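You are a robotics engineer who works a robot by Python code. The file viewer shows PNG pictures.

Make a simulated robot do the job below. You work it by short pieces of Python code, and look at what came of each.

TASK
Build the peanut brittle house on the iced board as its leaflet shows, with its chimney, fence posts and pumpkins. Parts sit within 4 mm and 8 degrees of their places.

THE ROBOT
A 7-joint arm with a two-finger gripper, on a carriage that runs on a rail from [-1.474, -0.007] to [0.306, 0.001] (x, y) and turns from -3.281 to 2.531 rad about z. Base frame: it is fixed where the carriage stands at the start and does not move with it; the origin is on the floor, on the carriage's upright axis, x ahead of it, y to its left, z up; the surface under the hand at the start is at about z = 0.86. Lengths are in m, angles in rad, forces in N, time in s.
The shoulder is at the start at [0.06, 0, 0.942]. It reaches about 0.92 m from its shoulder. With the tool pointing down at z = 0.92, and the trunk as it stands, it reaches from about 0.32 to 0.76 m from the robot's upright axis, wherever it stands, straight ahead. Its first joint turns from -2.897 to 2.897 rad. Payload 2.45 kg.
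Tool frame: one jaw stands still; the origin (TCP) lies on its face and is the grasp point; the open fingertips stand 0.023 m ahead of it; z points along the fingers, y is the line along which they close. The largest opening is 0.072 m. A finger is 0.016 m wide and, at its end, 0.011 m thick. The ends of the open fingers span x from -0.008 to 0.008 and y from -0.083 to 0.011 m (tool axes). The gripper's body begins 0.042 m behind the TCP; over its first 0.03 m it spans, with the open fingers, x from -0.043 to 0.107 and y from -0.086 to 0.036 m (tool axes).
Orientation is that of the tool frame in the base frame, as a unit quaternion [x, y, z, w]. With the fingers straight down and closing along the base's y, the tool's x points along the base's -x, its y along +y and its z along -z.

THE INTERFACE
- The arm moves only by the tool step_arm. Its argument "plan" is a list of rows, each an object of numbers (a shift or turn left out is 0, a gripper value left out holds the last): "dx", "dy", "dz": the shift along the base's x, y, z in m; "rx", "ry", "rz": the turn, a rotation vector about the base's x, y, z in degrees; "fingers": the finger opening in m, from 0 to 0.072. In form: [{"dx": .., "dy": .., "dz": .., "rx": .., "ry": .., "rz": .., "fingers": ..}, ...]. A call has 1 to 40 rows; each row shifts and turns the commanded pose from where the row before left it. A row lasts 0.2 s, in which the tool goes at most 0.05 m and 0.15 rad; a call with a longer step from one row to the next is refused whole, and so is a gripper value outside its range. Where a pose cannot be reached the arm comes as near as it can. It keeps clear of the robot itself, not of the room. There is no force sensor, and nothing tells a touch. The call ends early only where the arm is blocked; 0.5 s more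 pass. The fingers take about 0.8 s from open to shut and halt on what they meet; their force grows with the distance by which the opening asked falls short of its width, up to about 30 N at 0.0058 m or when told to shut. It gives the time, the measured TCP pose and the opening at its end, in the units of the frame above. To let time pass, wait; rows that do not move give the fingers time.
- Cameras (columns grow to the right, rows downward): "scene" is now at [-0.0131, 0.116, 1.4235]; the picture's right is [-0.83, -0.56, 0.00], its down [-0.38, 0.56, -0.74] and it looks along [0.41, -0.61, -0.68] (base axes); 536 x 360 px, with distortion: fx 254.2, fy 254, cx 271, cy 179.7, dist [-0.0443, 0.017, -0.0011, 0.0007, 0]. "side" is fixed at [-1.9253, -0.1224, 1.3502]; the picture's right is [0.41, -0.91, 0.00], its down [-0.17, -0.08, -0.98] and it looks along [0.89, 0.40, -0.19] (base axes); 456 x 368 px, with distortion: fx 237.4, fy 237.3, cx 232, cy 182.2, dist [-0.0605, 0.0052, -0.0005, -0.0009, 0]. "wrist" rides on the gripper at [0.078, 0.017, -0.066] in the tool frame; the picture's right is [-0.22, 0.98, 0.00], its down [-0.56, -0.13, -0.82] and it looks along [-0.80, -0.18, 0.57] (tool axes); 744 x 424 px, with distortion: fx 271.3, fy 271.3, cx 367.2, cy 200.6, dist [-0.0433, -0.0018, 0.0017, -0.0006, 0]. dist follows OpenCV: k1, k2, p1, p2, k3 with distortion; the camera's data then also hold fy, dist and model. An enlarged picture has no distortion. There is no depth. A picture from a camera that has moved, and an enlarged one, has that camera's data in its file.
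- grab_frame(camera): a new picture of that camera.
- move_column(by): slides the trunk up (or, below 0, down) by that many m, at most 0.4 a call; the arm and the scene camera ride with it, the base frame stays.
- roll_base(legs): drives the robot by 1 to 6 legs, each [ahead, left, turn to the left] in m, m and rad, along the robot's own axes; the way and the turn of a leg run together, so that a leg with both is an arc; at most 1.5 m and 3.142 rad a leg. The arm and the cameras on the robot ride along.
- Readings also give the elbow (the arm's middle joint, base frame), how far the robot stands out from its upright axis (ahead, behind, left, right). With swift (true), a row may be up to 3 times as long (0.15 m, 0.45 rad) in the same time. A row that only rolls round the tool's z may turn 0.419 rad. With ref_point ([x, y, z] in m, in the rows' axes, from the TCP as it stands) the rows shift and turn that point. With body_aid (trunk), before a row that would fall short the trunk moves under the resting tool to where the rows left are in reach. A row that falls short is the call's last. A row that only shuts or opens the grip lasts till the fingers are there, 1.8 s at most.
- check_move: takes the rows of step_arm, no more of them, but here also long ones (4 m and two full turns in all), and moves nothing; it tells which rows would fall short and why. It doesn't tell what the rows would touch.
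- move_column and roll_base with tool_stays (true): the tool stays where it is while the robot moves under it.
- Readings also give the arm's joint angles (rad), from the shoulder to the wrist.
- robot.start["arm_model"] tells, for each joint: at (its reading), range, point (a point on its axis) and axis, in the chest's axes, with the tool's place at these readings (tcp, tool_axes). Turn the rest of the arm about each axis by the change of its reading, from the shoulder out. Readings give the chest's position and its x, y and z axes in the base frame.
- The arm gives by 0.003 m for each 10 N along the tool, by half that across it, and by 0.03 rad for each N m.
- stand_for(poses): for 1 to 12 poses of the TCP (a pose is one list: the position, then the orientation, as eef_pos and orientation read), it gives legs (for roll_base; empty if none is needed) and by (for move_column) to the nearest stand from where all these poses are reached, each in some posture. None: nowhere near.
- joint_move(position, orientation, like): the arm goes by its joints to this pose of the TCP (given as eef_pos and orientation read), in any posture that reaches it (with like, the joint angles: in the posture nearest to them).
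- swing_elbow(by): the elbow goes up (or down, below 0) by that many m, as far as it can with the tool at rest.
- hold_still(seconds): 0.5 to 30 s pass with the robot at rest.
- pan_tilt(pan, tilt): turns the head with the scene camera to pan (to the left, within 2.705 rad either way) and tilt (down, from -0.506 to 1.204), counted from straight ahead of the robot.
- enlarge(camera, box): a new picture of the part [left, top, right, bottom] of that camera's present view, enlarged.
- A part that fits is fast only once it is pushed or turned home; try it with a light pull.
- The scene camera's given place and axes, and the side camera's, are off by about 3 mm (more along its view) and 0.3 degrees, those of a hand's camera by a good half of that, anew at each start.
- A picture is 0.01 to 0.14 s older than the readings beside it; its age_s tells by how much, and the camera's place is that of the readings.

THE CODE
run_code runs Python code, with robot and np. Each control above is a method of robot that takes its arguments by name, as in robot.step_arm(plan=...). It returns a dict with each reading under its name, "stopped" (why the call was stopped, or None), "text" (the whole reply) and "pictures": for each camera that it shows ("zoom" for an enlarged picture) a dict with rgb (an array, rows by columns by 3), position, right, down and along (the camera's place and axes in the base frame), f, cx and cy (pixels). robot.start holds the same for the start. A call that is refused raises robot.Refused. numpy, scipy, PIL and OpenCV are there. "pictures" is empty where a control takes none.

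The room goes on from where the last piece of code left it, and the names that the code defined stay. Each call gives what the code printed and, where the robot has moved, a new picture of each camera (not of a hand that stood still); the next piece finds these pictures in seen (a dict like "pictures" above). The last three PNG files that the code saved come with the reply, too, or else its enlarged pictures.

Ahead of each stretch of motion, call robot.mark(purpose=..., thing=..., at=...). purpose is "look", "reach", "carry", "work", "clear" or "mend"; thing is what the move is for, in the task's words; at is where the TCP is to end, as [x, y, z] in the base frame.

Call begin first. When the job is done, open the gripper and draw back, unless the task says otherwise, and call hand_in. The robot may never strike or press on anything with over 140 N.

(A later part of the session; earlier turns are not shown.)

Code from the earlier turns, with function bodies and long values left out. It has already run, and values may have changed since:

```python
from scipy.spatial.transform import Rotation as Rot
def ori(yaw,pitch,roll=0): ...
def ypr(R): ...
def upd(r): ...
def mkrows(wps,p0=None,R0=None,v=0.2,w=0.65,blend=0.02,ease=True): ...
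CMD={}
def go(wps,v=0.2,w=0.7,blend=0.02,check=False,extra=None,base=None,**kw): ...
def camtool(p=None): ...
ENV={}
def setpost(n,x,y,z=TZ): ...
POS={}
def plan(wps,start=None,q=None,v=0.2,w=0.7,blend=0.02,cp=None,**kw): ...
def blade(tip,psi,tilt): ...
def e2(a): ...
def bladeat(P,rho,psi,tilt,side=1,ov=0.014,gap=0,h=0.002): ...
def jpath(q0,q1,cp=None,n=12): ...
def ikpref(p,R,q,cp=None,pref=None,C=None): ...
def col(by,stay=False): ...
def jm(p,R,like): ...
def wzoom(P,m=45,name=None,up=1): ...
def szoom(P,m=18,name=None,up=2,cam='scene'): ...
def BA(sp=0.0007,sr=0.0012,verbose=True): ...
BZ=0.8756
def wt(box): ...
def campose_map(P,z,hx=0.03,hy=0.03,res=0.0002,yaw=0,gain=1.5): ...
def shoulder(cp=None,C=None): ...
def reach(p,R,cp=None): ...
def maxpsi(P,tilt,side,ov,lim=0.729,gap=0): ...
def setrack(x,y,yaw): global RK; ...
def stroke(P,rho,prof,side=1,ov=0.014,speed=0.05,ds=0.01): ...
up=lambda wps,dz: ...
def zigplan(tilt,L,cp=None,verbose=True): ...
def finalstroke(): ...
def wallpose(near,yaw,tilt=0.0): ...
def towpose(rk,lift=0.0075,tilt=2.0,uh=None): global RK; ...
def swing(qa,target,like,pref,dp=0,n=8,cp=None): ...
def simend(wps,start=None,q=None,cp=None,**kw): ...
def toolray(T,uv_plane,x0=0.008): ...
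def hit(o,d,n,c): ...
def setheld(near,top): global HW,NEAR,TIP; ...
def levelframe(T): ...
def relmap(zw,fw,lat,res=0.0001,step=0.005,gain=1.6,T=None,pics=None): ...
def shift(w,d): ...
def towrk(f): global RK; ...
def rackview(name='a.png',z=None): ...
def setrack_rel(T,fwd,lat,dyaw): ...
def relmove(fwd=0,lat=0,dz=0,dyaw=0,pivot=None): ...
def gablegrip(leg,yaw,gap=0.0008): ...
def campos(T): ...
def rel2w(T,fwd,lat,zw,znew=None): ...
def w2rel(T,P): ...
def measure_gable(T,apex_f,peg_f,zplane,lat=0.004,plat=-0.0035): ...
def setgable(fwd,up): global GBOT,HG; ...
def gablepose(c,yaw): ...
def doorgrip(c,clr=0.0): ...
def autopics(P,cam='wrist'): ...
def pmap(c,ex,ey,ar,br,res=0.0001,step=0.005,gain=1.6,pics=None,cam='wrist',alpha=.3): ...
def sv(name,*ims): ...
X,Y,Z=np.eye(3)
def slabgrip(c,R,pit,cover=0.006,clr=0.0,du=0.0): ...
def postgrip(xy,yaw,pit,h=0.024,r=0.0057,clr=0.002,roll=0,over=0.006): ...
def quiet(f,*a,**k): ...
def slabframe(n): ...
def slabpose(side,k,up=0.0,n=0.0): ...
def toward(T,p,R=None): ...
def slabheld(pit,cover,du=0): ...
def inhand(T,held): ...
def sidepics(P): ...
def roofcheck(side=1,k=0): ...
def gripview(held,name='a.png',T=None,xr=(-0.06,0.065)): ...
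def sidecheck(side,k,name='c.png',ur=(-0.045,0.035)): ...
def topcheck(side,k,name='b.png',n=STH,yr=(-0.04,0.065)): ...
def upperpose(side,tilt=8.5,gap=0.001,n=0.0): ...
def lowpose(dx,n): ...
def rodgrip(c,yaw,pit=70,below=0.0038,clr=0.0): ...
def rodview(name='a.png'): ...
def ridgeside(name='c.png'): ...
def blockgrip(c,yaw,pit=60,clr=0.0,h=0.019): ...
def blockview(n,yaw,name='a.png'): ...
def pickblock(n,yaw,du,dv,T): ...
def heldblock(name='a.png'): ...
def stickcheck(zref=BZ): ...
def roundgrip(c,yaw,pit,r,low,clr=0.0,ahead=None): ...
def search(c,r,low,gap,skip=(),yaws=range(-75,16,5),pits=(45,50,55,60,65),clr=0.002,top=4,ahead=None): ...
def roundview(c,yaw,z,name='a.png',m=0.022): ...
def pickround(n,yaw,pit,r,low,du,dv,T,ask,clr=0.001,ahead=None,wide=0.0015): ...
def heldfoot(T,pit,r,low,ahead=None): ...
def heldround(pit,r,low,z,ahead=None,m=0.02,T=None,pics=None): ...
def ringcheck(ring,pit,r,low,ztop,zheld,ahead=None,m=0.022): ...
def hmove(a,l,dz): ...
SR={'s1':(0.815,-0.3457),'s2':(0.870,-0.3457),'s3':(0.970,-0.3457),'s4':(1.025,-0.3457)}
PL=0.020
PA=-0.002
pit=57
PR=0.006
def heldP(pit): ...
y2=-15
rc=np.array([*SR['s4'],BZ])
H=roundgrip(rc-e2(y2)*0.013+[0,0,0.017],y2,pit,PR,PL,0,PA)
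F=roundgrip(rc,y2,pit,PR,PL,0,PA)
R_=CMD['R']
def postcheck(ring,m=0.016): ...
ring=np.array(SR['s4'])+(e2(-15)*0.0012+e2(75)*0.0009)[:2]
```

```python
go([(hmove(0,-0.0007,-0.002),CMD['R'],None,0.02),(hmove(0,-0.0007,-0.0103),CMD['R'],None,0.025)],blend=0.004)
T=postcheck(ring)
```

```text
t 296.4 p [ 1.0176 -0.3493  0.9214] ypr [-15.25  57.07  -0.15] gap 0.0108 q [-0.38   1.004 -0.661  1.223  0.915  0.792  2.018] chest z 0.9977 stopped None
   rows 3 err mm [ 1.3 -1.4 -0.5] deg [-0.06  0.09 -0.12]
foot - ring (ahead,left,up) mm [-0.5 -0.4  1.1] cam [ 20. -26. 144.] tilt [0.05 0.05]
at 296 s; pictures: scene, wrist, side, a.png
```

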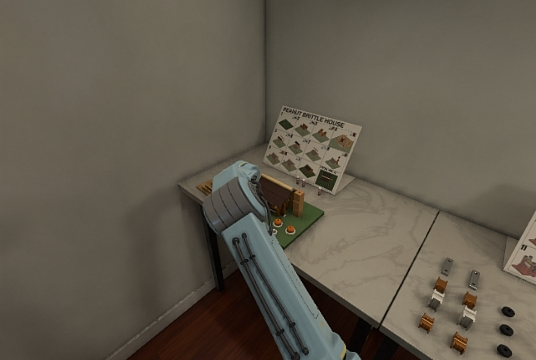

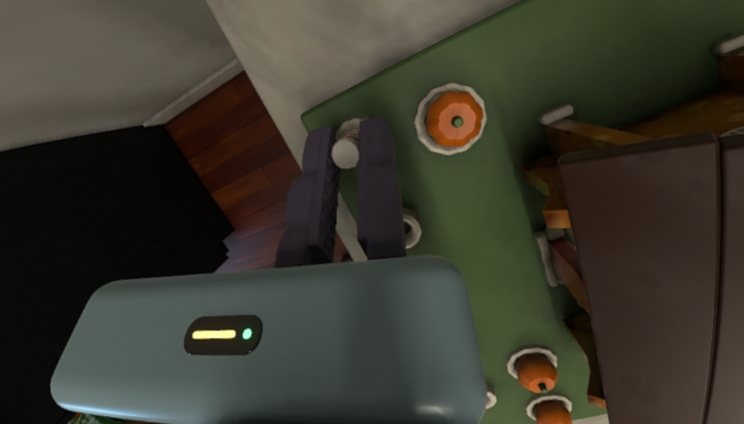

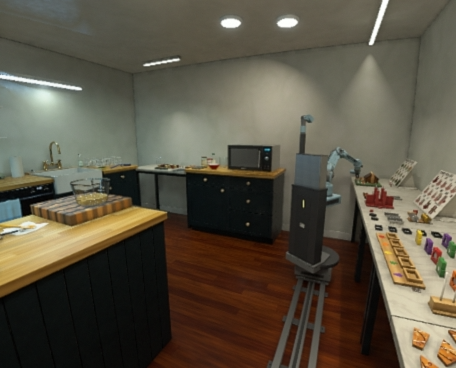

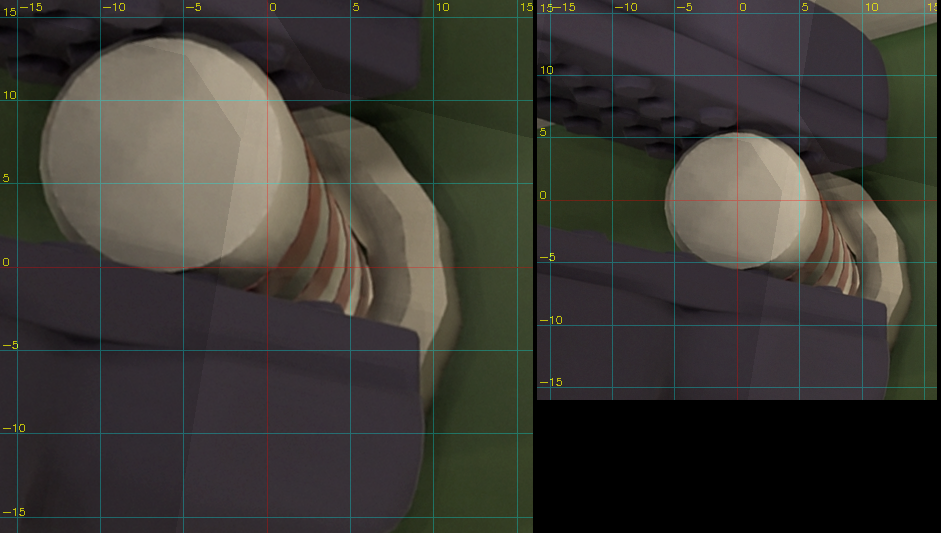

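```python
setpost('pD',1.0245,-0.3455,BZ)
print('pC');_=search(POS['pC'],PR,PL,0.023,skip=('pC',),yaws=range(-50,1,5),pits=(50,57,60,65),top=8,ahead=PA)
print('pB');_=search(POS['pB'],PR,PL,0.021,skip=('pC','pB'),yaws=range(-65,-9,5),pits=(35,40,45,50,55,60),top=8,ahead=PA)
print('pA');_=search(POS['pA'],PR,PL,0.021,skip=('pC','pB','pA'),yaws=range(-65,-9,5),pits=(30,35,40,45,50,55),top=8,ahead=PA)
for s in ('s3','s2','s1'):
    for pt in (35,40,45,57):
        print(s,pt);_=search(np.array([*SR[s],BZ]),PR,PL,0.019,yaws=range(-20,11,10),pits=(pt,),top=4,ahead=PA)
```

```text
, 'leaflet'), 21.8), (('body', 'gableN'), 24.1)], 0.695, [0.2, 1.2, -0.6, 0.9, 0.6, 0.9, 2.5])
   (21.6, -25, 50, [(('ffix', 'leaflet'), 21.6), (('body', 'roof-10'), 29.8)], 0.685, [0.2, 1.2, -0.6, 1.0, 1.1, 1.0, 1.6])
   (21.4, -45, 60, [(('ffix', 'leaflet'), 21.4), (('body', 'gableN'), 22.8)], 0.697, [0.2, 1.2, -0.6, 0.9, 0.6, 0.9, 2.3])
   (21.2, -35, 50, [(('body', 'roof-10'), 21.2), (('ffix', 'leaflet'), 22.5)], 0.673, [0.2, 1.1, -0.6, 1.0, 1.1, 0.8, 1.8])
   (21.1, -35, 57, [(('ffix', 'leaflet'), 21.1), (('body', 'roof-10'), 21.8)], 0.693, [0.2, 1.2, -0.6, 0.9, 0.8, 0.9, 2.0])
   (21.1, -25, 57, [(('ffix', 'leaflet'), 21.1), (('body', 'roof-10'), 29.8)], 0.703, [0.3, 1.2, -0.6, 0.8, 0.8, 1.1, 1.8])
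   (21.0, -50, 57, [(('body', 'gableN'), 21.0), (('body', 'roof-10'), 22.0)], 0.686, [0.2, 1.1, -0.6, 0.9, 0.7, 0.8, 2.4])
pB
   (16.5, -15, 35, [(('ffix', 'leaflet'), 16.5), (('body', 'gableN'), 17.3)], 0.721, [0.3, 1.3, -0.6, 0.6, 1.3, 1.0, 1.5])
   (15.9, -25, 45, [(('body', 'roof-10'), 15.9), (('fmov', 'pA'), 16.5)], 0.725, [0.3, 1.3, -0.6, 0.5, 1.0, 0.9, 1.9])
   (13.8, -20, 40, [(('body', 'gableN'), 13.8), (('body', 'roof-10'), 16.7)], 0.721, [0.3, 1.3, -0.6, 0.6, 1.2, 1.0, 1.7])
   (13.2, -30, 45, [(('body', 'roof-10'), 13.2), (('fmov', 'pA'), 15.4)], 0.72, [0.2, 1.3, -0.6, 0.6, 1.0, 0.8, 2.0])
   (12.5, -25, 40, [(('body', 'roof-10'), 12.5), (('body', 'gableN'), 14.4)], 0.714, [0.2, 1.3, -0.6, 0.7, 1.2, 0.9, 1.7])
   (12.1, -20, 35, [(('body', 'gableN'), 12.1), (('body', 'roof-10'), 16.7)], 0.712, [0.2, 1.3, -0.6, 0.7, 1.4, 0.9, 1.5])
   (11.7, -40, 50, [(('fmov', 'pA'), 11.7), (('body', 'roof-10'), 16.2)], 0.725, [0.2, 1.3, -0.6, 0.5, 0.7, 0.9, 2.4])
   (11.4, -35, 45, [(('body', 'roof-10'), 11.4), (('fmov', 'pA'), 14.0)], 0.715, [0.2, 1.3, -0.6, 0.7, 1.0, 0.8, 2.1])
pA
   (15.4, -25, 30, [(('ffix', 'leaflet'), 15.4), (('body', 'roof-10'), 15.6)], 0.717, [0.2, 1.3, -0.6, 0.6, 1.5, 0.8, 1.5])
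   (15.3, -25, 35, [(('body', 'roof-10'), 15.3), (('ffix', 'leaflet'), 15.4)], 0.726, [0.2, 1.4, -0.6, 0.5, 1.3, 0.8, 1.8])
   (14.8, -20, 30, [(('ffix', 'leaflet'), 14.8), (('motor', 'leaflet'), 19.2)], 0.725, [0.3, 1.4, -0.6, 0.5, 1.5, 0.9, 1.6])
   (12.0, -30, 35, [(('body', 'roof-10'), 12.0), (('forearm', 'ch3'), 13.9)], 0.72, [0.2, 1.3, -0.6, 0.6, 1.3, 0.7, 1.8])
   (9.7, -35, 40, [(('body', 'roof-10'), 9.7), (('forearm', 'ch3'), 14.2)], 0.726, [0.2, 1.4, -0.6, 0.5, 1.0, 0.7, 2.2])
   (8.1, -40, 40, [(('body', 'roof-10'), 8.1), (('forearm', 'ch3'), 10.4)], 0.723, [0.2, 1.3, -0.6, 0.6, 0.9, 0.6, 2.3])
   (7.7, -30, 30, [(('forearm', 'ch3'), 7.7), (('body', 'roof-10'), 12.3)], 0.71, [0.2, 1.3, -0.6, 0.7, 1.6, 0.7, 1.6])
   (7.3, -45, 40, [(('body', 'roof-10'), 7.3), (('forearm', 'ch3'), 8.1)], 0.721, [0.1, 1.3, -0.6, 0.6, 0.8, 0.6, 2.5])
s3 35
   (28.6, -20, 35, [(('motor', 'board'), 28.6)], 0.53, [-0.4, 0.9, -0.6, 1.8, 2.2, 0.7, 0.8])
   (28.6, -10, 35, [(('motor', 'board'), 28.6)], 0.54, [-0.3, 0.9, -0.6, 1.7, 1.9, 0.9, 0.8])
   (17.3, 0, 35, [(('motor', 'gableN'), 17.3), (('body', 'roof10'), 21.5)], 0.555, [-0.3, 0.9, -0.6, 1.6, 1.7, 1.0, 0.7])
   (3.3, 10, 35, [(('motor', 'roof10'), 3.3), (('motor', 'gableN'), 4.2)], 0.575, [-0.2, 0.9, -0.6, 1.6, 1.5, 1.2, 0.7])
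s3 40
   (30, -20, 40, [], 0.542, [-0.4, 0.9, -0.6, 1.7, 2.0, 0.6, 1.0])
   (30, -10, 40, [], 0.551, [-0.3, 0.9, -0.6, 1.7, 1.8, 0.8, 1.0])
   (18.7, 0, 40, [(('motor', 'gableN'), 18.7), (('motor', 'roof10'), 21.5)], 0.565, [-0.3, 0.9, -0.6, 1.6, 1.6, 0.9, 0.9])
   (5.6, 10, 40, [(('motor', 'roof10'), 5.6), (('body', 'roof10'), 11.2)], 0.584, [-0.2, 0.9, -0.6, 1.5, 1.4, 1.1, 0.8])
s3 45
   (30, -20, 45, [], 0.555, [-0.4, 0.9, -0.6, 1.6, 1.7, 0.5, 1.3])
   (30, -10, 45, [], 0.563, [-0.3, 0.9, -0.6, 1.6, 1.6, 0.7, 1.2])
   (21.5, 0, 45, [(('motor', 'roof10'), 21.5), (('body', 'roof10'), 21.9)], 0.576, [-0.3, 0.9, -0.6, 1.6, 1.5, 0.9, 1.1])
   (7.6, 10, 45, [(('motor', 'roof10'), 7.6), (('body', 'roof10'), 12.9)], 0.593, [-0.3, 0.9, -0.6, 1.5, 1.3, 1.1, 1.0])
s3 57
   (30, -20, 57, [], 0.592, [-0.4, 0.9, -0.6, 1.5, 1.0, 0.6, 1.9])
   (30, -10, 57, [], 0.598, [-0.3, 0.9, -0.6, 1.5, 1.0, 0.8, 1.7])
   (21.7, 0, 57, [(('motor', 'roof10'), 21.7), (('body', 'roof10'), 26.1)], 0.607, [-0.3, 0.9, -0.6, 1.4, 1.0, 0.9, 1.5])
   (11.1, 10, 57, [(('motor', 'roof10'), 11.1), (('body', 'roof10'), 20.1)], 0.62, [-0.3, 0.9, -0.6, 1.4, 1.0, 1.0, 1.3])
s2 35
   (21.3, -20, 35, [(('motor', 'k2'), 21.3), (('ffix', 'kP'), 21.5)], 0.447, [-0.3, 0.7, -0.6, 2.1, 2.2, 0.9, 0.5])
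   (13.6, 10, 35, [(('motor', 'k2'), 13.6), (('ffix', 'kP'), 21.7)], 0.5, [-0.2, 0.8, -0.6, 1.9, 1.5, 1.3, 0.4])
   (13.3, -10, 35, [(('motor', 'k2'), 13.3), (('ffix', 'kP'), 21.2)], 0.459, [-0.3, 0.8, -0.6, 2.0, 1.9, 1.0, 0.5])
   (10.0, 0, 35, [(('motor', 'k2'), 10.0), (('ffix', 'kP'), 21.1)], 0.477, [-0.2, 0.8, -0.6, 2.0, 1.7, 1.2, 0.5])
s2 40
   (21.8, -20, 40, [(('ffix', 'kP'), 21.8), (('motor', 'k2'), 25.5)], 0.458, [-0.3, 0.7, -0.6, 2.0, 2.1, 0.8, 0.7])
   (20.2, 10, 40, [(('motor', 'k2'), 20.2), (('ffix', 'kP'), 23.3)], 0.507, [-0.2, 0.8, -0.6, 1.8, 1.4, 1.2, 0.5])
   (17.6, -10, 40, [(('motor', 'k2'), 17.6), (('ffix', 'kP'), 22.0)], 0.47, [-0.3, 0.7, -0.6, 2.0, 1.9, 0.9, 0.6])
   (16.1, 0, 40, [(('motor', 'k2'), 16.1), (('ffix', 'kP'), 22.5)], 0.487, [-0.2, 0.8, -0.6, 1.9, 1.6, 1.1, 0.6])
s2 45
   (24.6, 10, 45, [(('ffix', 'kP'), 24.6), (('body', 'roof10'), 26.1)], 0.516, [-0.2, 0.8, -0.6, 1.8, 1.4, 1.1, 0.7])
   (22.2, -10, 45, [(('motor', 'k2'), 22.2), (('ffix', 'kP'), 22.7)], 0.482, [-0.3, 0.7, -0.6, 1.9, 1.7, 0.8, 0.8])
   (22.1, -20, 45, [(('ffix', 'kP'), 22.1)], 0.472, [-0.3, 0.7, -0.6, 2.0, 1.9, 0.7, 0.9])
   (21.9, 0, 45, [(('motor', 'k2'), 21.9), (('ffix', 'kP'), 23.6)], 0.497, [-0.2, 0.8, -0.6, 1.9, 1.5, 1.0, 0.7])
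s2 57
   (26.8, 10, 57, [(('body', 'roof10'), 26.8), (('motor', 'roof10'), 26.8)], 0.54, [-0.2, 0.8, -0.6, 1.7, 1.1, 1.0, 1.0])
   (25.3, 0, 57, [(('ffix', 'kP'), 25.3)], 0.526, [-0.3, 0.8, -0.6, 1.8, 1.2, 0.9, 1.2])
   (23.8, -10, 57, [(('ffix', 'kP'), 23.8)], 0.515, [-0.3, 0.7, -0.6, 1.8, 1.3, 0.7, 1.3])
   (22.7, -20, 57, [(('ffix', 'kP'), 22.7)], 0.507, [-0.3, 0.7, -0.6, 1.8, 1.3, 0.6, 1.5])
s1 35
   (23.4, -20, 35, [(('ffix', 'k2'), 23.4), (('ffix', 'kP'), 24.4)], 0.404, [-0.3, 0.7, -0.6, 2.2, 2.2, 1.0, 0.4])
   (22.1, -10, 35, [(('ffix', 'kP'), 22.1), (('ffix', 'k2'), 22.9)], 0.419, [-0.2, 0.7, -0.6, 2.2, 1.9, 1.1, 0.3])
   (19.8, 0, 35, [(('ffix', 'kP'), 19.8), (('ffix', 'k2'), 22.6)], 0.439, [-0.2, 0.7, -0.6, 2.1, 1.7, 1.2, 0.3])
   (17.6, 10, 35, [(('ffix', 'kP'), 17.6), (('ffix', 'k2'), 22.9)], 0.463, [-0.1, 0.8, -0.6, 2.0, 1.5, 1.4, 0.3])
s1 40
   (23.5, -20, 40, [(('ffix', 'kP'), 23.5), (('ffix', 'k2'), 23.7)], 0.416, [-0.3, 0.7, -0.6, 2.2, 2.1, 0.9, 0.5])
   (21.4, -10, 40, [(('ffix', 'kP'), 21.4), (('ffix', 'k2'), 23.7)], 0.429, [-0.2, 0.7, -0.6, 2.1, 1.8, 1.0, 0.5])
   (19.3, 0, 40, [(('ffix', 'kP'), 19.3), (('ffix', 'k2'), 23.9)], 0.447, [-0.2, 0.7, -0.6, 2.1, 1.6, 1.1, 0.4])
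   (17.4, 10, 40, [(('ffix', 'kP'), 17.4), (('ffix', 'k2'), 24.8)], 0.469, [-0.1, 0.7, -0.6, 2.0, 1.4, 1.3, 0.4])
s1 45
   (22.4, -20, 45, [(('ffix', 'kP'), 22.4), (('ffix', 'k2'), 24.0)], 0.428, [-0.3, 0.6, -0.6, 2.1, 2.0, 0.7, 0.7])
   (20.4, -10, 45, [(('ffix', 'kP'), 20.4), (('ffix', 'k2'), 24.4)], 0.441, [-0.2, 0.7, -0.6, 2.1, 1.7, 0.9, 0.6])
   (18.7, 0, 45, [(('ffix', 'kP'), 18.7), (('ffix', 'k2'), 25.2)], 0.457, [-0.2, 0.7, -0.6, 2.0, 1.5, 1.0, 0.6])
   (17.1, 10, 45, [(('ffix', 'kP'), 17.1), (('ffix', 'k2'), 26.2)], 0.477, [-0.1, 0.7, -0.6, 2.0, 1.3, 1.2, 0.5])
s1 57
   (19.2, -20, 57, [(('ffix', 'kP'), 19.2), (('ffix', 'k2'), 24.6)], 0.464, [-0.3, 0.6, -0.6, 2.0, 1.5, 0.6, 1.3])
   (17.6, -10, 57, [(('ffix', 'kP'), 17.6), (('ffix', 'k2'), 25.7)], 0.473, [-0.3, 0.7, -0.6, 2.0, 1.3, 0.7, 1.1])
   (16.9, 0, 57, [(('ffix', 'kP'), 16.9), (('ffix', 'k2'), 27.1)], 0.485, [-0.2, 0.7, -0.6, 1.9, 1.2, 0.8, 1.0])
   (16.3, 10, 57, [(('ffix', 'kP'), 16.3), (('ffix', 'k2'), 28.9)], 0.5, [-0.2, 0.7, -0.6, 1.9, 1.1, 1.0, 0.9])
at 296 s; pictures: none, as the robot has not moved
```

```python
yawC,pitC=-25,52
G=roundgrip(POS['pC'],yawC,pitC,PR,PL,0.0025,PA);hov=G[0]+[0,0,0.027];print(G[0],reach(*G),reach(hov,G[1]))
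R_=CMD['R']
p0=hmove(0,0,-0.0008)
p1=hmove(0,-0.002,0.001);p2=hmove(-0.003,-0.002,0.028)
Rm=ori(-20,54)
wps=[(p1,R_,None,0.03),(p2,R_,None,0.08),(np.array([0.975,-0.375,1.02]),R_,None),(np.array([0.90,-0.47,1.04]),Rm,0.023),(np.array([0.835,-0.60,1.025]),G[1],None),(hov+[0,0.004,0.04],G[1],None),(hov,G[1],None,0.1)]
plan(wps,gap=0.023,skip=('rings',),lim=0.03,blend=0.015)
print(simend(wps)[::2].round(2))
```

```text
[ 0.8226 -0.6589  0.9   ] 0.689863762967992 0.6921672017828113
18 rows
   clearances mm: {'ffix/pD': (np.float64(-1.1), 0), 'ffix/pC': (np.float64(9.6), 18), 'fmov/pD': (np.float64(10.6), 2), 'fmov/pC': (np.float64(12.8), 18), 'ffix/k1': (np.float64(18.0), 1), 'ffix/board': (np.float64(22.7), 0), 'fmov/board': (np.float64(22.9), 0)} | ik err 0.0 min q4 0.89 q6 0.79 q end [ 0.25  1.13 -0.61  0.89  0.94  1.03  1.71]
[[-0.38  1.   -0.66  1.23  0.92  0.79  2.01]
 [-0.38  0.99 -0.67  1.23  0.9   0.8   2.02]
 [-0.38  0.94 -0.7   1.23  0.85  0.86  2.02]
 [-0.33  0.84 -0.72  1.26  0.78  0.94  1.97]
 [-0.22  0.8  -0.71  1.29  0.81  0.95  1.88]
 [-0.08  0.83 -0.69  1.24  0.84  0.99  1.81]
 [ 0.07  0.9  -0.67  1.11  0.85  1.05  1.77]
 [ 0.2   1.04 -0.64  0.95  0.88  1.07  1.74]
 [ 0.24  1.12 -0.62  0.89  0.92  1.04  1.72]
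 [ 0.25  1.13 -0.61  0.89  0.94  1.03  1.71]]
at 296 s; pictures: none, as the robot has not moved
```

```python
go([(hmove(0,0,-0.001),CMD['R'],None,0.02)],blend=0.002)
p1=hmove(0,-0.002,0.001);p2=hmove(-0.003,-0.002,0.030)
robot.mark(purpose='clear',thing='fence post',at=p2.round(4).tolist())
upd(robot.step_arm(plan=[{'fingers':0.023}]))
go([(p1,R_,None,0.03),(p2,R_,None,0.08)],blend=0.005)
T=camtool();m=0.016
sv('a.png',pmap([*ring,0.885],X,Y,(-m,m),(-m,m),res=0.00007,gain=1.2),pmap([*ring,BZ+0.038],X,Y,(-m,m),(-m,m),res=0.00007,gain=1.2));print(campos(T)-[*ring,BZ])
```

```text
t 296.8 p [ 1.0171 -0.3505  0.9195] ypr [-15.25  57.07  -0.15] gap 0.0108 q [-0.38   1.005 -0.66   1.225  0.916  0.791  2.016] chest z 0.9977 stopped None
   rows 1 err mm [ 0.8 -2.6 -1.4] deg [-0.06  0.09 -0.12]
t 298.5 p [ 1.0131 -0.3507  0.9508] ypr [-15.25  57.07  -0.15] gap 0.0228 q [-0.387  0.97  -0.691  1.208  0.859  0.848  2.044] chest z 0.9977 stopped None
   rows 3 err mm [ 0.2 -1.7 -0.1] deg [-0.06  0.09 -0.12]
[ 0.0103 -0.0309  0.1738]
at 298 s; pictures: scene, wrist, side, a.png
```

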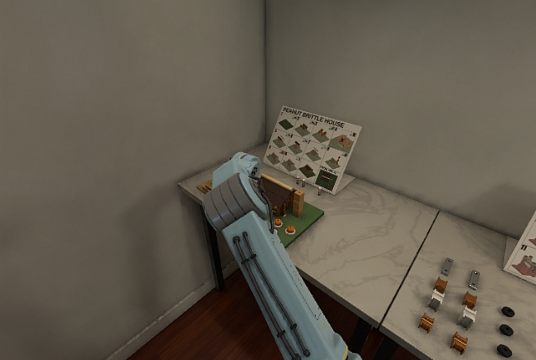

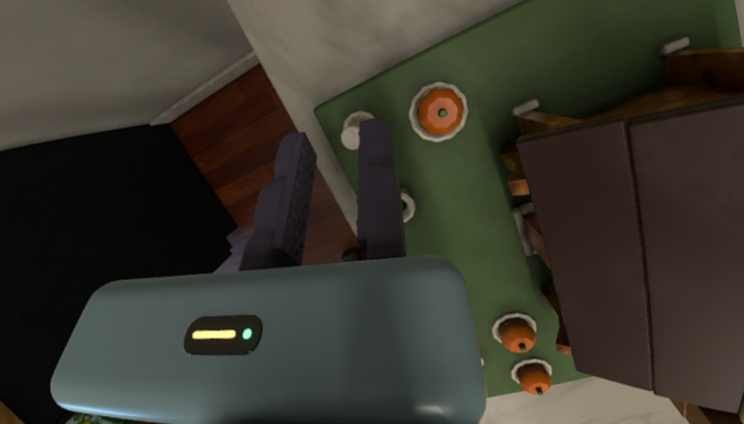

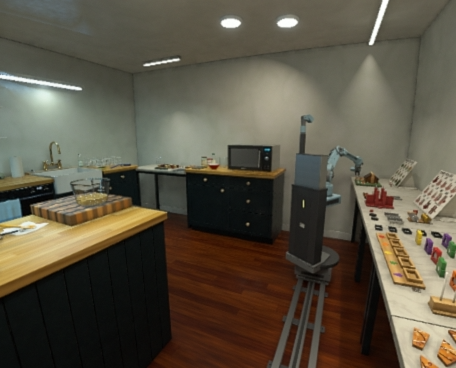

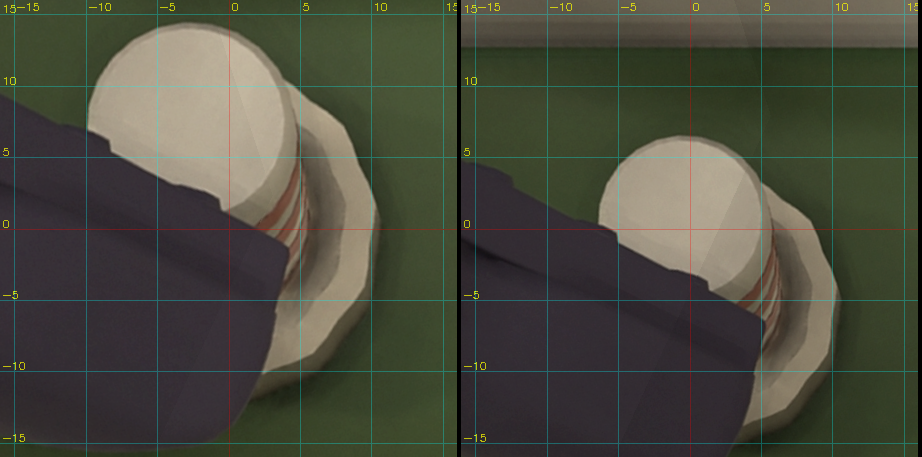

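```python
yaw,pit=yawC,pitC
robot.mark(purpose='reach',thing='fence post',at=G[0].round(4).tolist())
wps=[(np.array([0.975,-0.375,1.02]),R_,None),(np.array([0.90,-0.47,1.04]),Rm,None),(np.array([0.835,-0.60,1.025]),G[1],None),(hov+[0,0.004,0.04],G[1],None),(hov+[0,0,0.002],G[1],None,0.1)]
go(wps,blend=0.015)
def postview(n,m=0.018):
    T=camtool()
    sv('a.png',pmap(POS[n]+[0,0,0.038],e2(yaw),e2(yaw+90),(-m,m),(-m,m),res=0.00007,gain=1.1))
    print('cam',Rot.from_euler('z',-yaw,degrees=True).apply(campos(T)-POS[n]).round(4),'ypr',ypr(T[1]).round(2));return T
T=postview('pC')
```

```text
t 301.9 p [ 0.8238 -0.6609  0.9286] ypr [-24.94  51.99   0.11] gap 0.0228 q [ 0.255  1.136 -0.606  0.878  0.925  1.03   1.721] chest z 0.9981 stopped None
   rows 16 err mm [ 1.2 -2.  -0.4] deg [ 0.06 -0.03 -0.02]
cam [ 0.0107 -0.0299  0.1727] ypr [-25.06  52.04  -0.01]
at 302 s; pictures: scene, wrist, side, a.png
```

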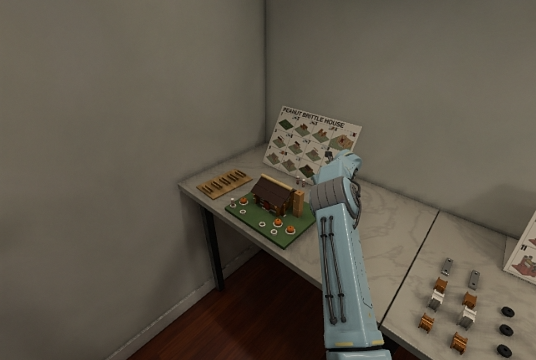

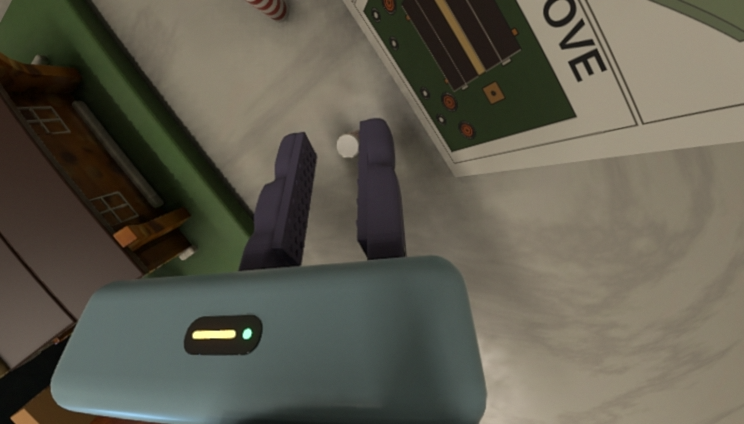

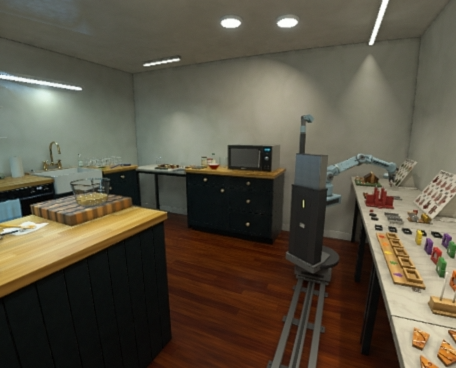

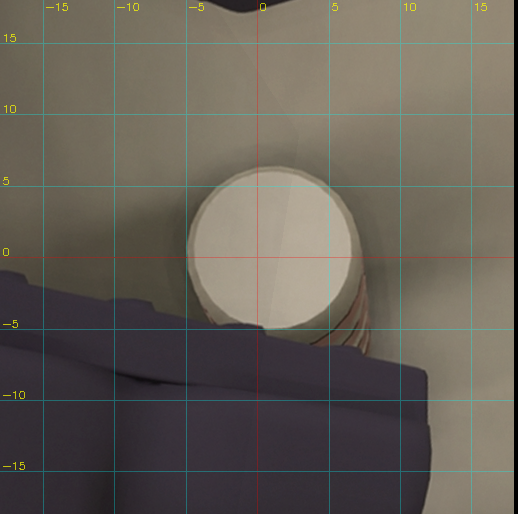

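```python
Tg=pickround('pC',yaw,pit,PR,PL,0.0010,0.0003,T,0.0085,clr=0.0007,ahead=PA)
sv('a.png',heldround(pit,PR,PL,0.038,PA,m=0.016))
ENV.pop('pC')
SR['s3']=(0.9698,-0.3452)
y2=-15;rc=np.array([*SR['s3'],BZ])
H=roundgrip(rc-e2(y2)*0.013+[0,0,0.018],y2,pit,PR,PL,0,PA);F=roundgrip(rc,y2,pit,PR,PL,0,PA)
R_=CMD['R']
wps=[(CMD['p']+[0,0.003,0.06],R_,None,0.12),(np.array([0.83,-0.61,1.035]),R_,None),(np.array([0.875,-0.48,1.055]),ori(-20,pit),None),(np.array([0.925,-0.365,1.02]),H[1],None),(H[0]+[-0.003,0,0.03],H[1],None),(H[0],H[1],None,0.08)]
plan(wps,gap=0.012,held=heldP(pit),skip=('rings',),lim=0.03,blend=0.015)
print(simend(wps)[::3].round(2))
```

```text
t 303.7 p [ 0.8248 -0.6573  0.899 ] ypr [-25.15  52.08  -0.1 ] gap 0.0109 q [ 0.25   1.155 -0.574  0.922  0.97   0.969  1.684] chest z 0.9981 stopped None
   rows 5 err mm [ 0.8 -2.1 -1.6] deg [-0.02  0.1  -0.07]
at grip [-0.0002  0.0013 -0.0018] [-25.1   52.03  -0.03]
18 rows
   clearances mm: {'held/table': (np.float64(-1.1), 0), 'held/board': (np.float64(18.0), 18), 'ffix/table': (np.float64(18.9), 0), 'fmov/table': (np.float64(18.9), 0), 'ffix/leaflet': (np.float64(24.8), 0), 'body/roof-10': (np.float64(26.3), 0), 'held/ridgeP': (np.float64(27.2), 10), 'held/leaflet': (np.float64(27.3), 0)} | ik err 0.0 min q4 0.92 q6 0.56 q end [-0.32  0.79 -0.5   1.59  1.21  0.56  1.64]
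[[ 0.25  1.15 -0.57  0.93  0.97  0.96  1.68]
 [ 0.24  1.11 -0.6   0.92  0.93  1.02  1.71]
 [ 0.14  0.94 -0.66  1.03  0.84  1.08  1.76]
 [-0.08  0.77 -0.67  1.3   0.85  0.97  1.77]
 [-0.28  0.69 -0.64  1.5   0.92  0.79  1.78]
 [-0.34  0.76 -0.54  1.58  1.13  0.6   1.7 ]
 [-0.32  0.79 -0.5   1.59  1.21  0.56  1.64]]
at 304 s; pictures: scene, wrist, side, a.png
```

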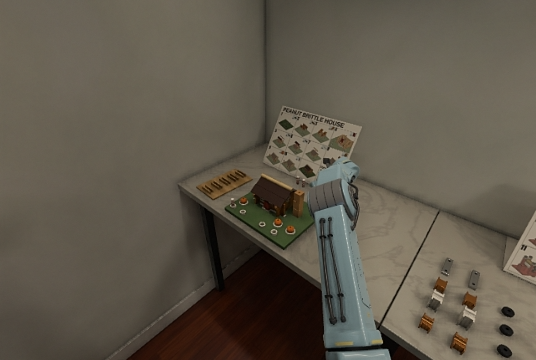

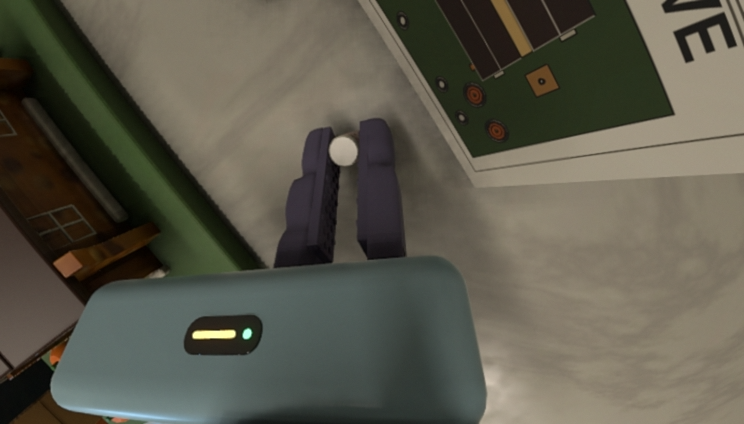

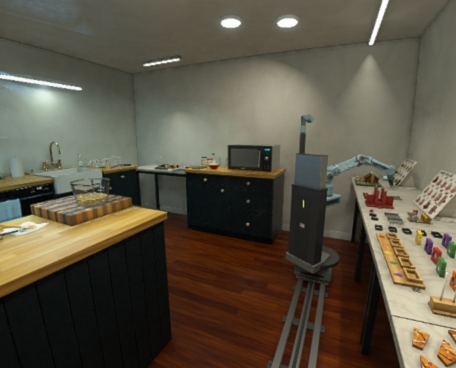

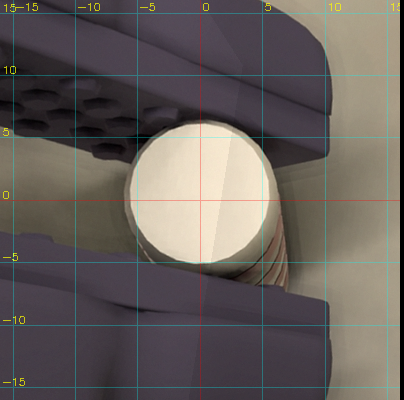

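```python
robot.mark(purpose='carry',thing='fence post',at=(F[0]-[0,0,0.002]).round(4).tolist())
wps[-1]=(H[0]-[0,0,0.001],H[1],None,0.08)
go(wps,blend=0.015)
T=postcheck(SR['s3'])
```

```text
t 307.6 p [ 0.9478 -0.3465  0.9339] ypr [-15.12  51.96  -0.04] gap 0.0109 q [-0.337  0.801 -0.536  1.585  1.227  0.581  1.634] chest z 0.9979 stopped None
   rows 18 err mm [ 1.6 -1.4 -1.7] deg [-0.04 -0.03 -0.09]
foot - ring (ahead,left,up) mm [-10.5  -0.9  15.2] cam [ -1. -26. 160.] tilt [0.01 0.06]
at 308 s; pictures: scene, wrist, side, a.png
```

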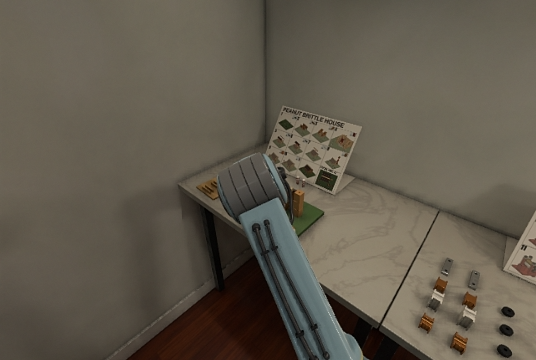

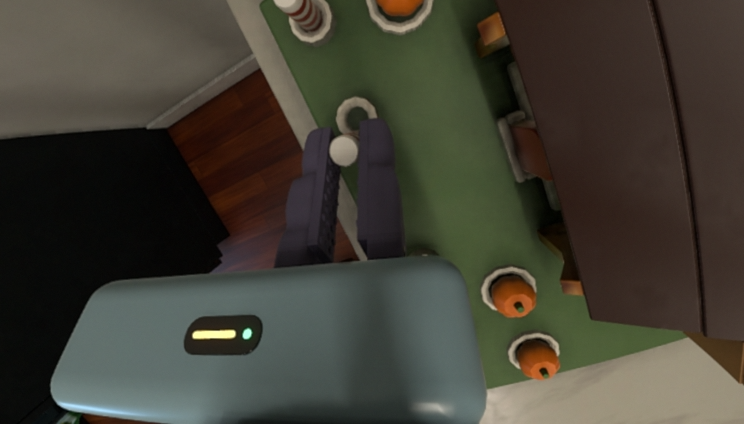

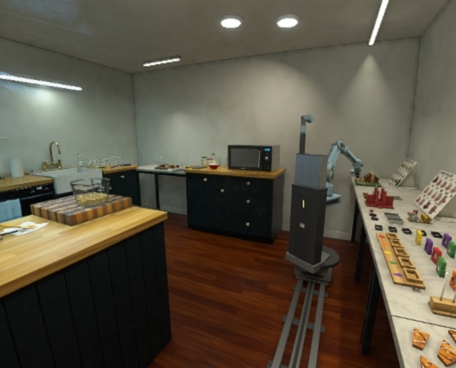

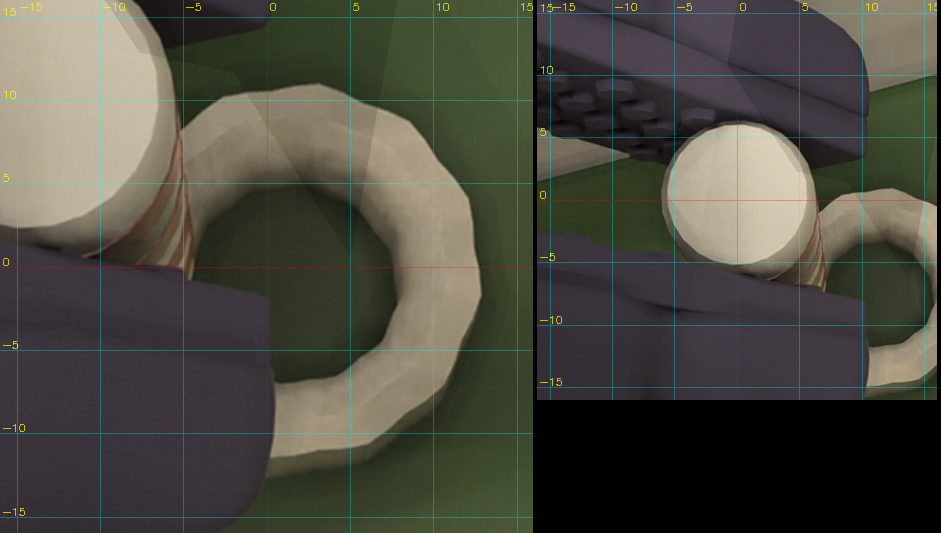

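```python
ring=np.array(SR['s3'])+(e2(-15)*0.0016+e2(75)*-0.0002)[:2];print(ring)
go([(hmove(0.0120,0.0003,-0.0050),CMD['R'],None,0.05)],blend=0.005)
T=postcheck(ring)
```

```text
[ 0.9713 -0.3458]
t 308.8 p [ 0.9581 -0.3497  0.9289] ypr [-15.12  51.96  -0.04] gap 0.0109 q [-0.337  0.834 -0.539  1.541  1.215  0.59   1.662] chest z 0.9979 stopped None
   rows 3 err mm [ 0.3 -1.8 -1.7] deg [-0.04 -0.03 -0.09]
foot - ring (ahead,left,up) mm [-3.4 -1.9 10.2] cam [  6. -27. 155.] tilt [-0.04  0.07]
at 309 s; pictures: scene, wrist, side, a.png
```

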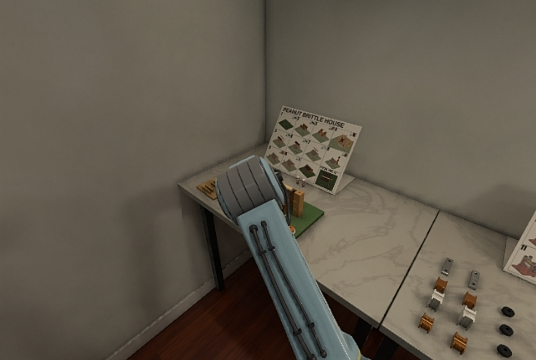

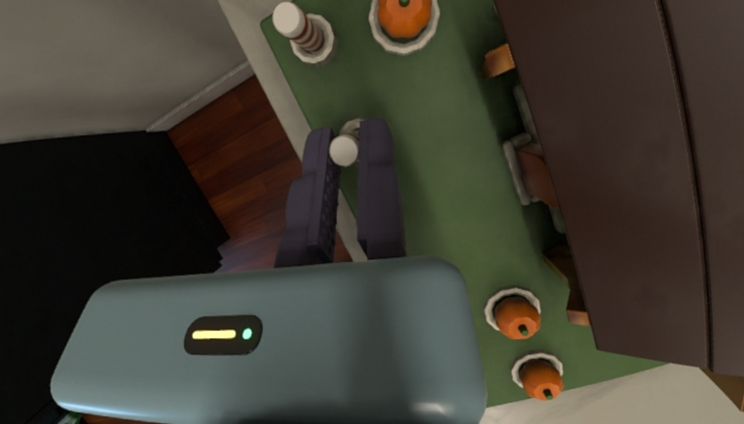

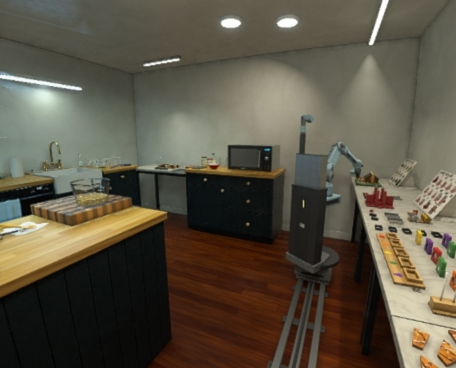

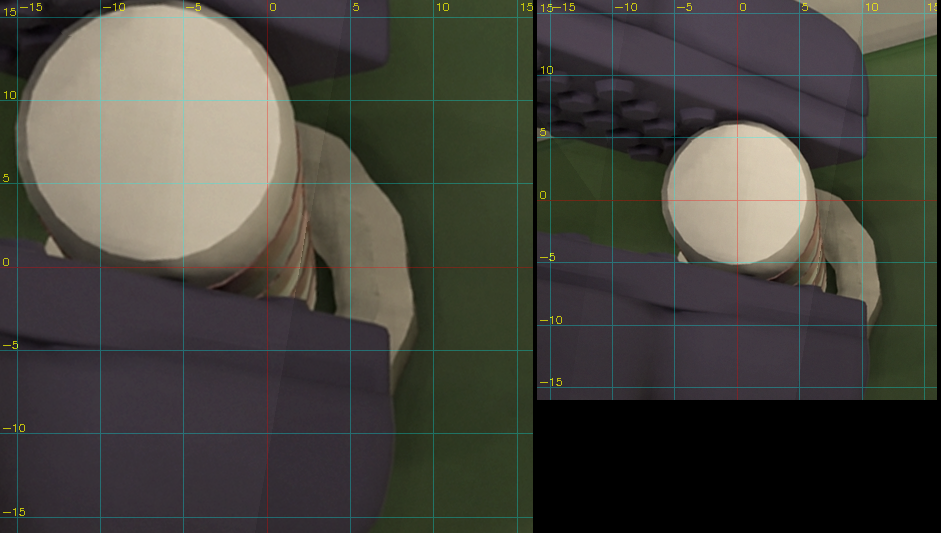

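```python
go([(hmove(0.0007,0.0002,-0.003),CMD['R'],None,0.02),(hmove(0.0007,0.0002,-0.0124),CMD['R'],None,0.025)],blend=0.004)
T=postcheck(ring)
```

```text
t 309.9 p [ 0.9593 -0.3482  0.9173] ypr [-15.12  51.96  -0.04] gap 0.0109 q [-0.325  0.848 -0.52   1.546  1.253  0.571  1.627] chest z 0.9979 stopped None
   rows 4 err mm [ 0.7 -0.3 -0.9] deg [-0.04 -0.03 -0.09]
foot - ring (ahead,left,up) mm [-1.2  0.5 -2.5] cam [  8. -25. 142.] tilt [-0.12  0.1 ]
at 310 s; pictures: scene, wrist, side, a.png
```

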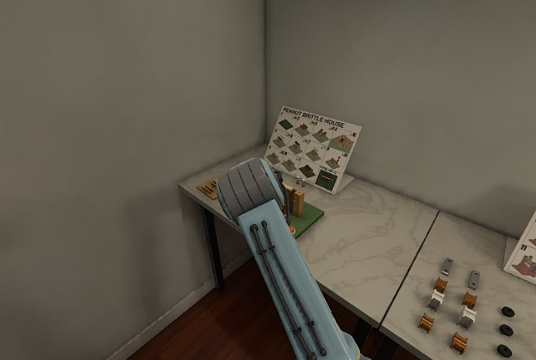

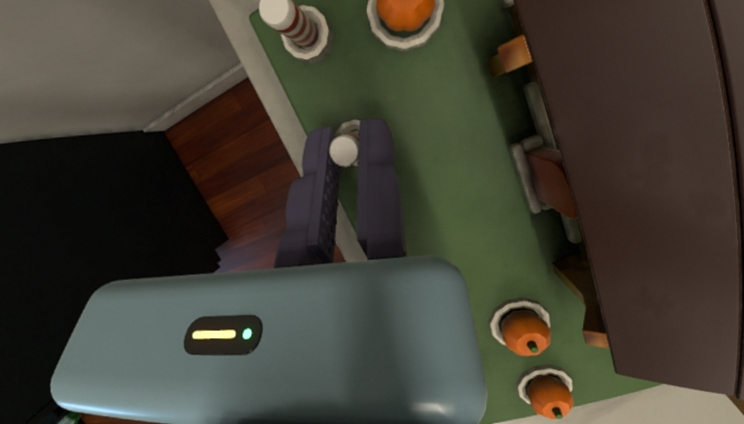

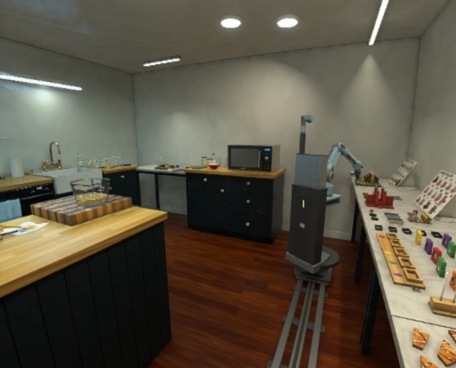

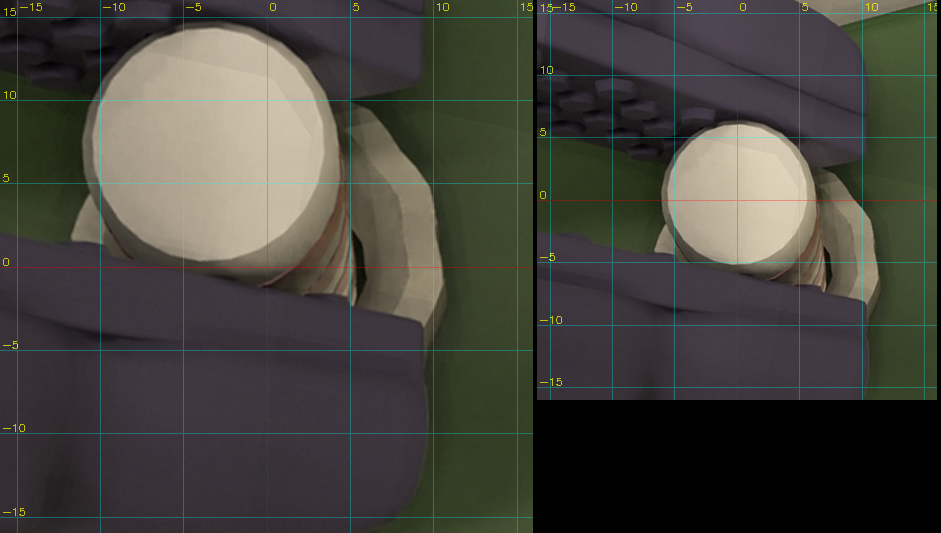

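```python
setpost('pC',0.970,-0.3455,BZ)
yawB,pitB=-24,44
G=roundgrip(POS['pB'],yawB,pitB,PR,PL,0.0025,PA);hov=G[0]+[0,0,0.028];print(G[0],reach(*G),reach(hov,G[1]))
R_=CMD['R']
p1=hmove(0,-0.002,0.001);p2=hmove(-0.003,-0.002,0.032)
wps=[(p1,R_,None,0.03),(p2,R_,None,0.08),(np.array([0.935,-0.375,1.02]),R_,None),(np.array([0.905,-0.47,1.04]),ori(-20,48),0.022),(np.array([0.885,-0.60,1.025]),G[1],None),(hov+[-0.008,0.004,0.04],G[1],None),(hov,G[1],None,0.1),(G[0],G[1],None,0.05)]
plan(wps,gap=0.022,skip=('rings',),lim=0.03,blend=0.015)
print(simend(wps)[::2].round(2))
rows,ps,rs=mkrows(wps,CMD['p'],CMD['R'],blend=0.015);print([round(reach(p,r),3) for p,r in zip(ps,rs)]);print(robot.check_move(plan=rows)['text'])
```

```text
[ 0.9073 -0.6623  0.8987] 0.7246134421299059 0.7261955373666745
20 rows
   clearances mm: {'ffix/pC': (np.float64(-0.2), 0), 'ffix/pB': (np.float64(2.8), 17), 'fmov/pB': (np.float64(7.8), 20), 'fmov/pC': (np.float64(9.0), 2), 'body/roof-10': (np.float64(16.1), 20), 'fmov/pA': (np.float64(17.0), 19), 'ffix/leaflet': (np.float64(17.2), 20), 'ffix/table': (np.float64(18.3), 20), 'fmov/table': (np.float64(18.3), 20), 'body/gableN': (np.float64(19.4), 20), 'ffix/board': (np.float64(19.6), 0), 'fmov/board': (np.float64(19.6), 0), 'ffix/pA': (np.float64(24.3), 19)} | ik err 0.0 min q4 0.52 q6 0.57 q end [ 0.25  1.34 -0.62  0.53  1.05  0.94  1.87]
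[[-0.32  0.85 -0.52  1.55  1.25  0.57  1.62]
 [-0.33  0.84 -0.53  1.55  1.24  0.58  1.64]
 [-0.34  0.8  -0.57  1.54  1.14  0.64  1.71]
 [-0.32  0.74 -0.64  1.49  0.99  0.76  1.78]
 [-0.2   0.75 -0.65  1.4   0.98  0.82  1.75]
 [-0.06  0.83 -0.64  1.25  1.01  0.88  1.72]
 [ 0.08  0.97 -0.63  1.02  1.02  0.95  1.74]
 [ 0.2   1.16 -0.64  0.71  1.01  1.    1.83]
 [ 0.25  1.29 -0.65  0.53  1.01  1.    1.9 ]
 [ 0.25  1.33 -0.64  0.52  1.03  0.97  1.89]
 [ 0.25  1.34 -0.63  0.53  1.04  0.95  1.88]]
[np.float64(0.578), np.float64(0.578), np.float64(0.579), np.float64(0.58), np.float64(0.582), np.float64(0.588), np.float64(0.596), np.float64(0.604), np.float64(0.615), np.float64(0.63), np.float64(0.647), np.float64(0.666), np.float64(0.686), np.float64(0.705), np.float64(0.72), np.float64(0.724), np.float64(0.726), np.float64(0.725), np.float64(0.725), np.float64(0.725), np.float64(0.725)]
every row is in reach
at 310 s; pictures: scene, wrist, side
```

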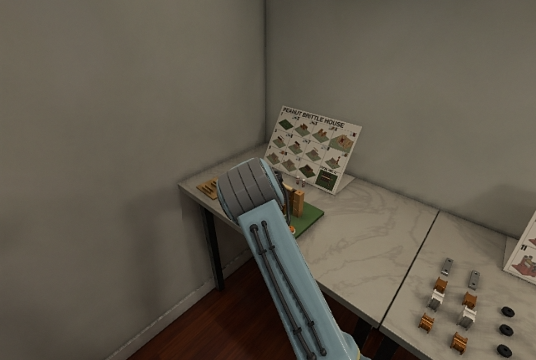

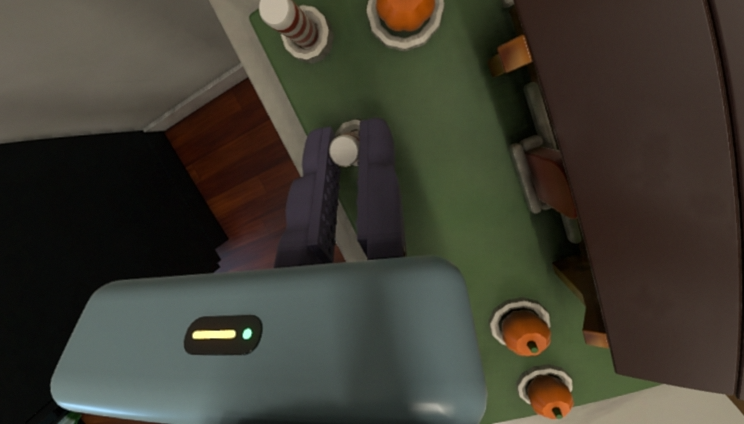

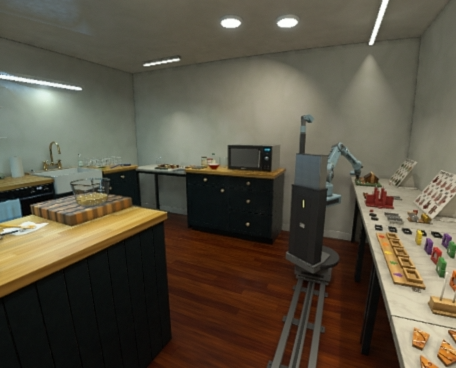

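```python
robot.mark(purpose='clear',thing='fence post',at=p2.round(4).tolist())
upd(robot.step_arm(plan=[{'fingers':0.022}]))
go(wps[:2],blend=0.005)
m=0.016;T=camtool()
sv('b.png',pmap([*ring,0.885],X,Y,(-m,m),(-m,m),res=0.00007,gain=1.2),pmap([*ring,BZ+0.038],X,Y,(-m,m),(-m,m),res=0.00007,gain=1.2))
yaw,pit=yawB,pitB
robot.mark(purpose='reach',thing='fence post',at=G[0].round(4).tolist())
go([(w[0],w[1],None,*w[3:]) for w in wps[2:-1]],blend=0.015)
T=postview('pB')
```

```text
t 311.8 p [ 0.9563 -0.3507  0.9486] ypr [-15.12  51.96  -0.04] gap 0.0216 q [-0.349  0.806 -0.569  1.536  1.15   0.623  1.71 ] chest z 0.9979 stopped None
   rows 4 err mm [ 1.1 -1.7 -1.6] deg [-0.04 -0.03 -0.09]
t 315.2 p [ 0.9087 -0.6643  0.9265] ypr [-23.93  44.29  -0.14] gap 0.0216 q [ 0.272  1.328 -0.63   0.459  0.965  1.002  1.944] chest z 0.9979 stopped None
   rows 15 err mm [ 1.4 -2.  -0.2] deg [0.03 0.3  0.17]
cam [-0.0061 -0.0293  0.1709] ypr [-23.89  44.26  -0.08]
at 315 s; pictures: scene, wrist, side, b.png, a.png
```

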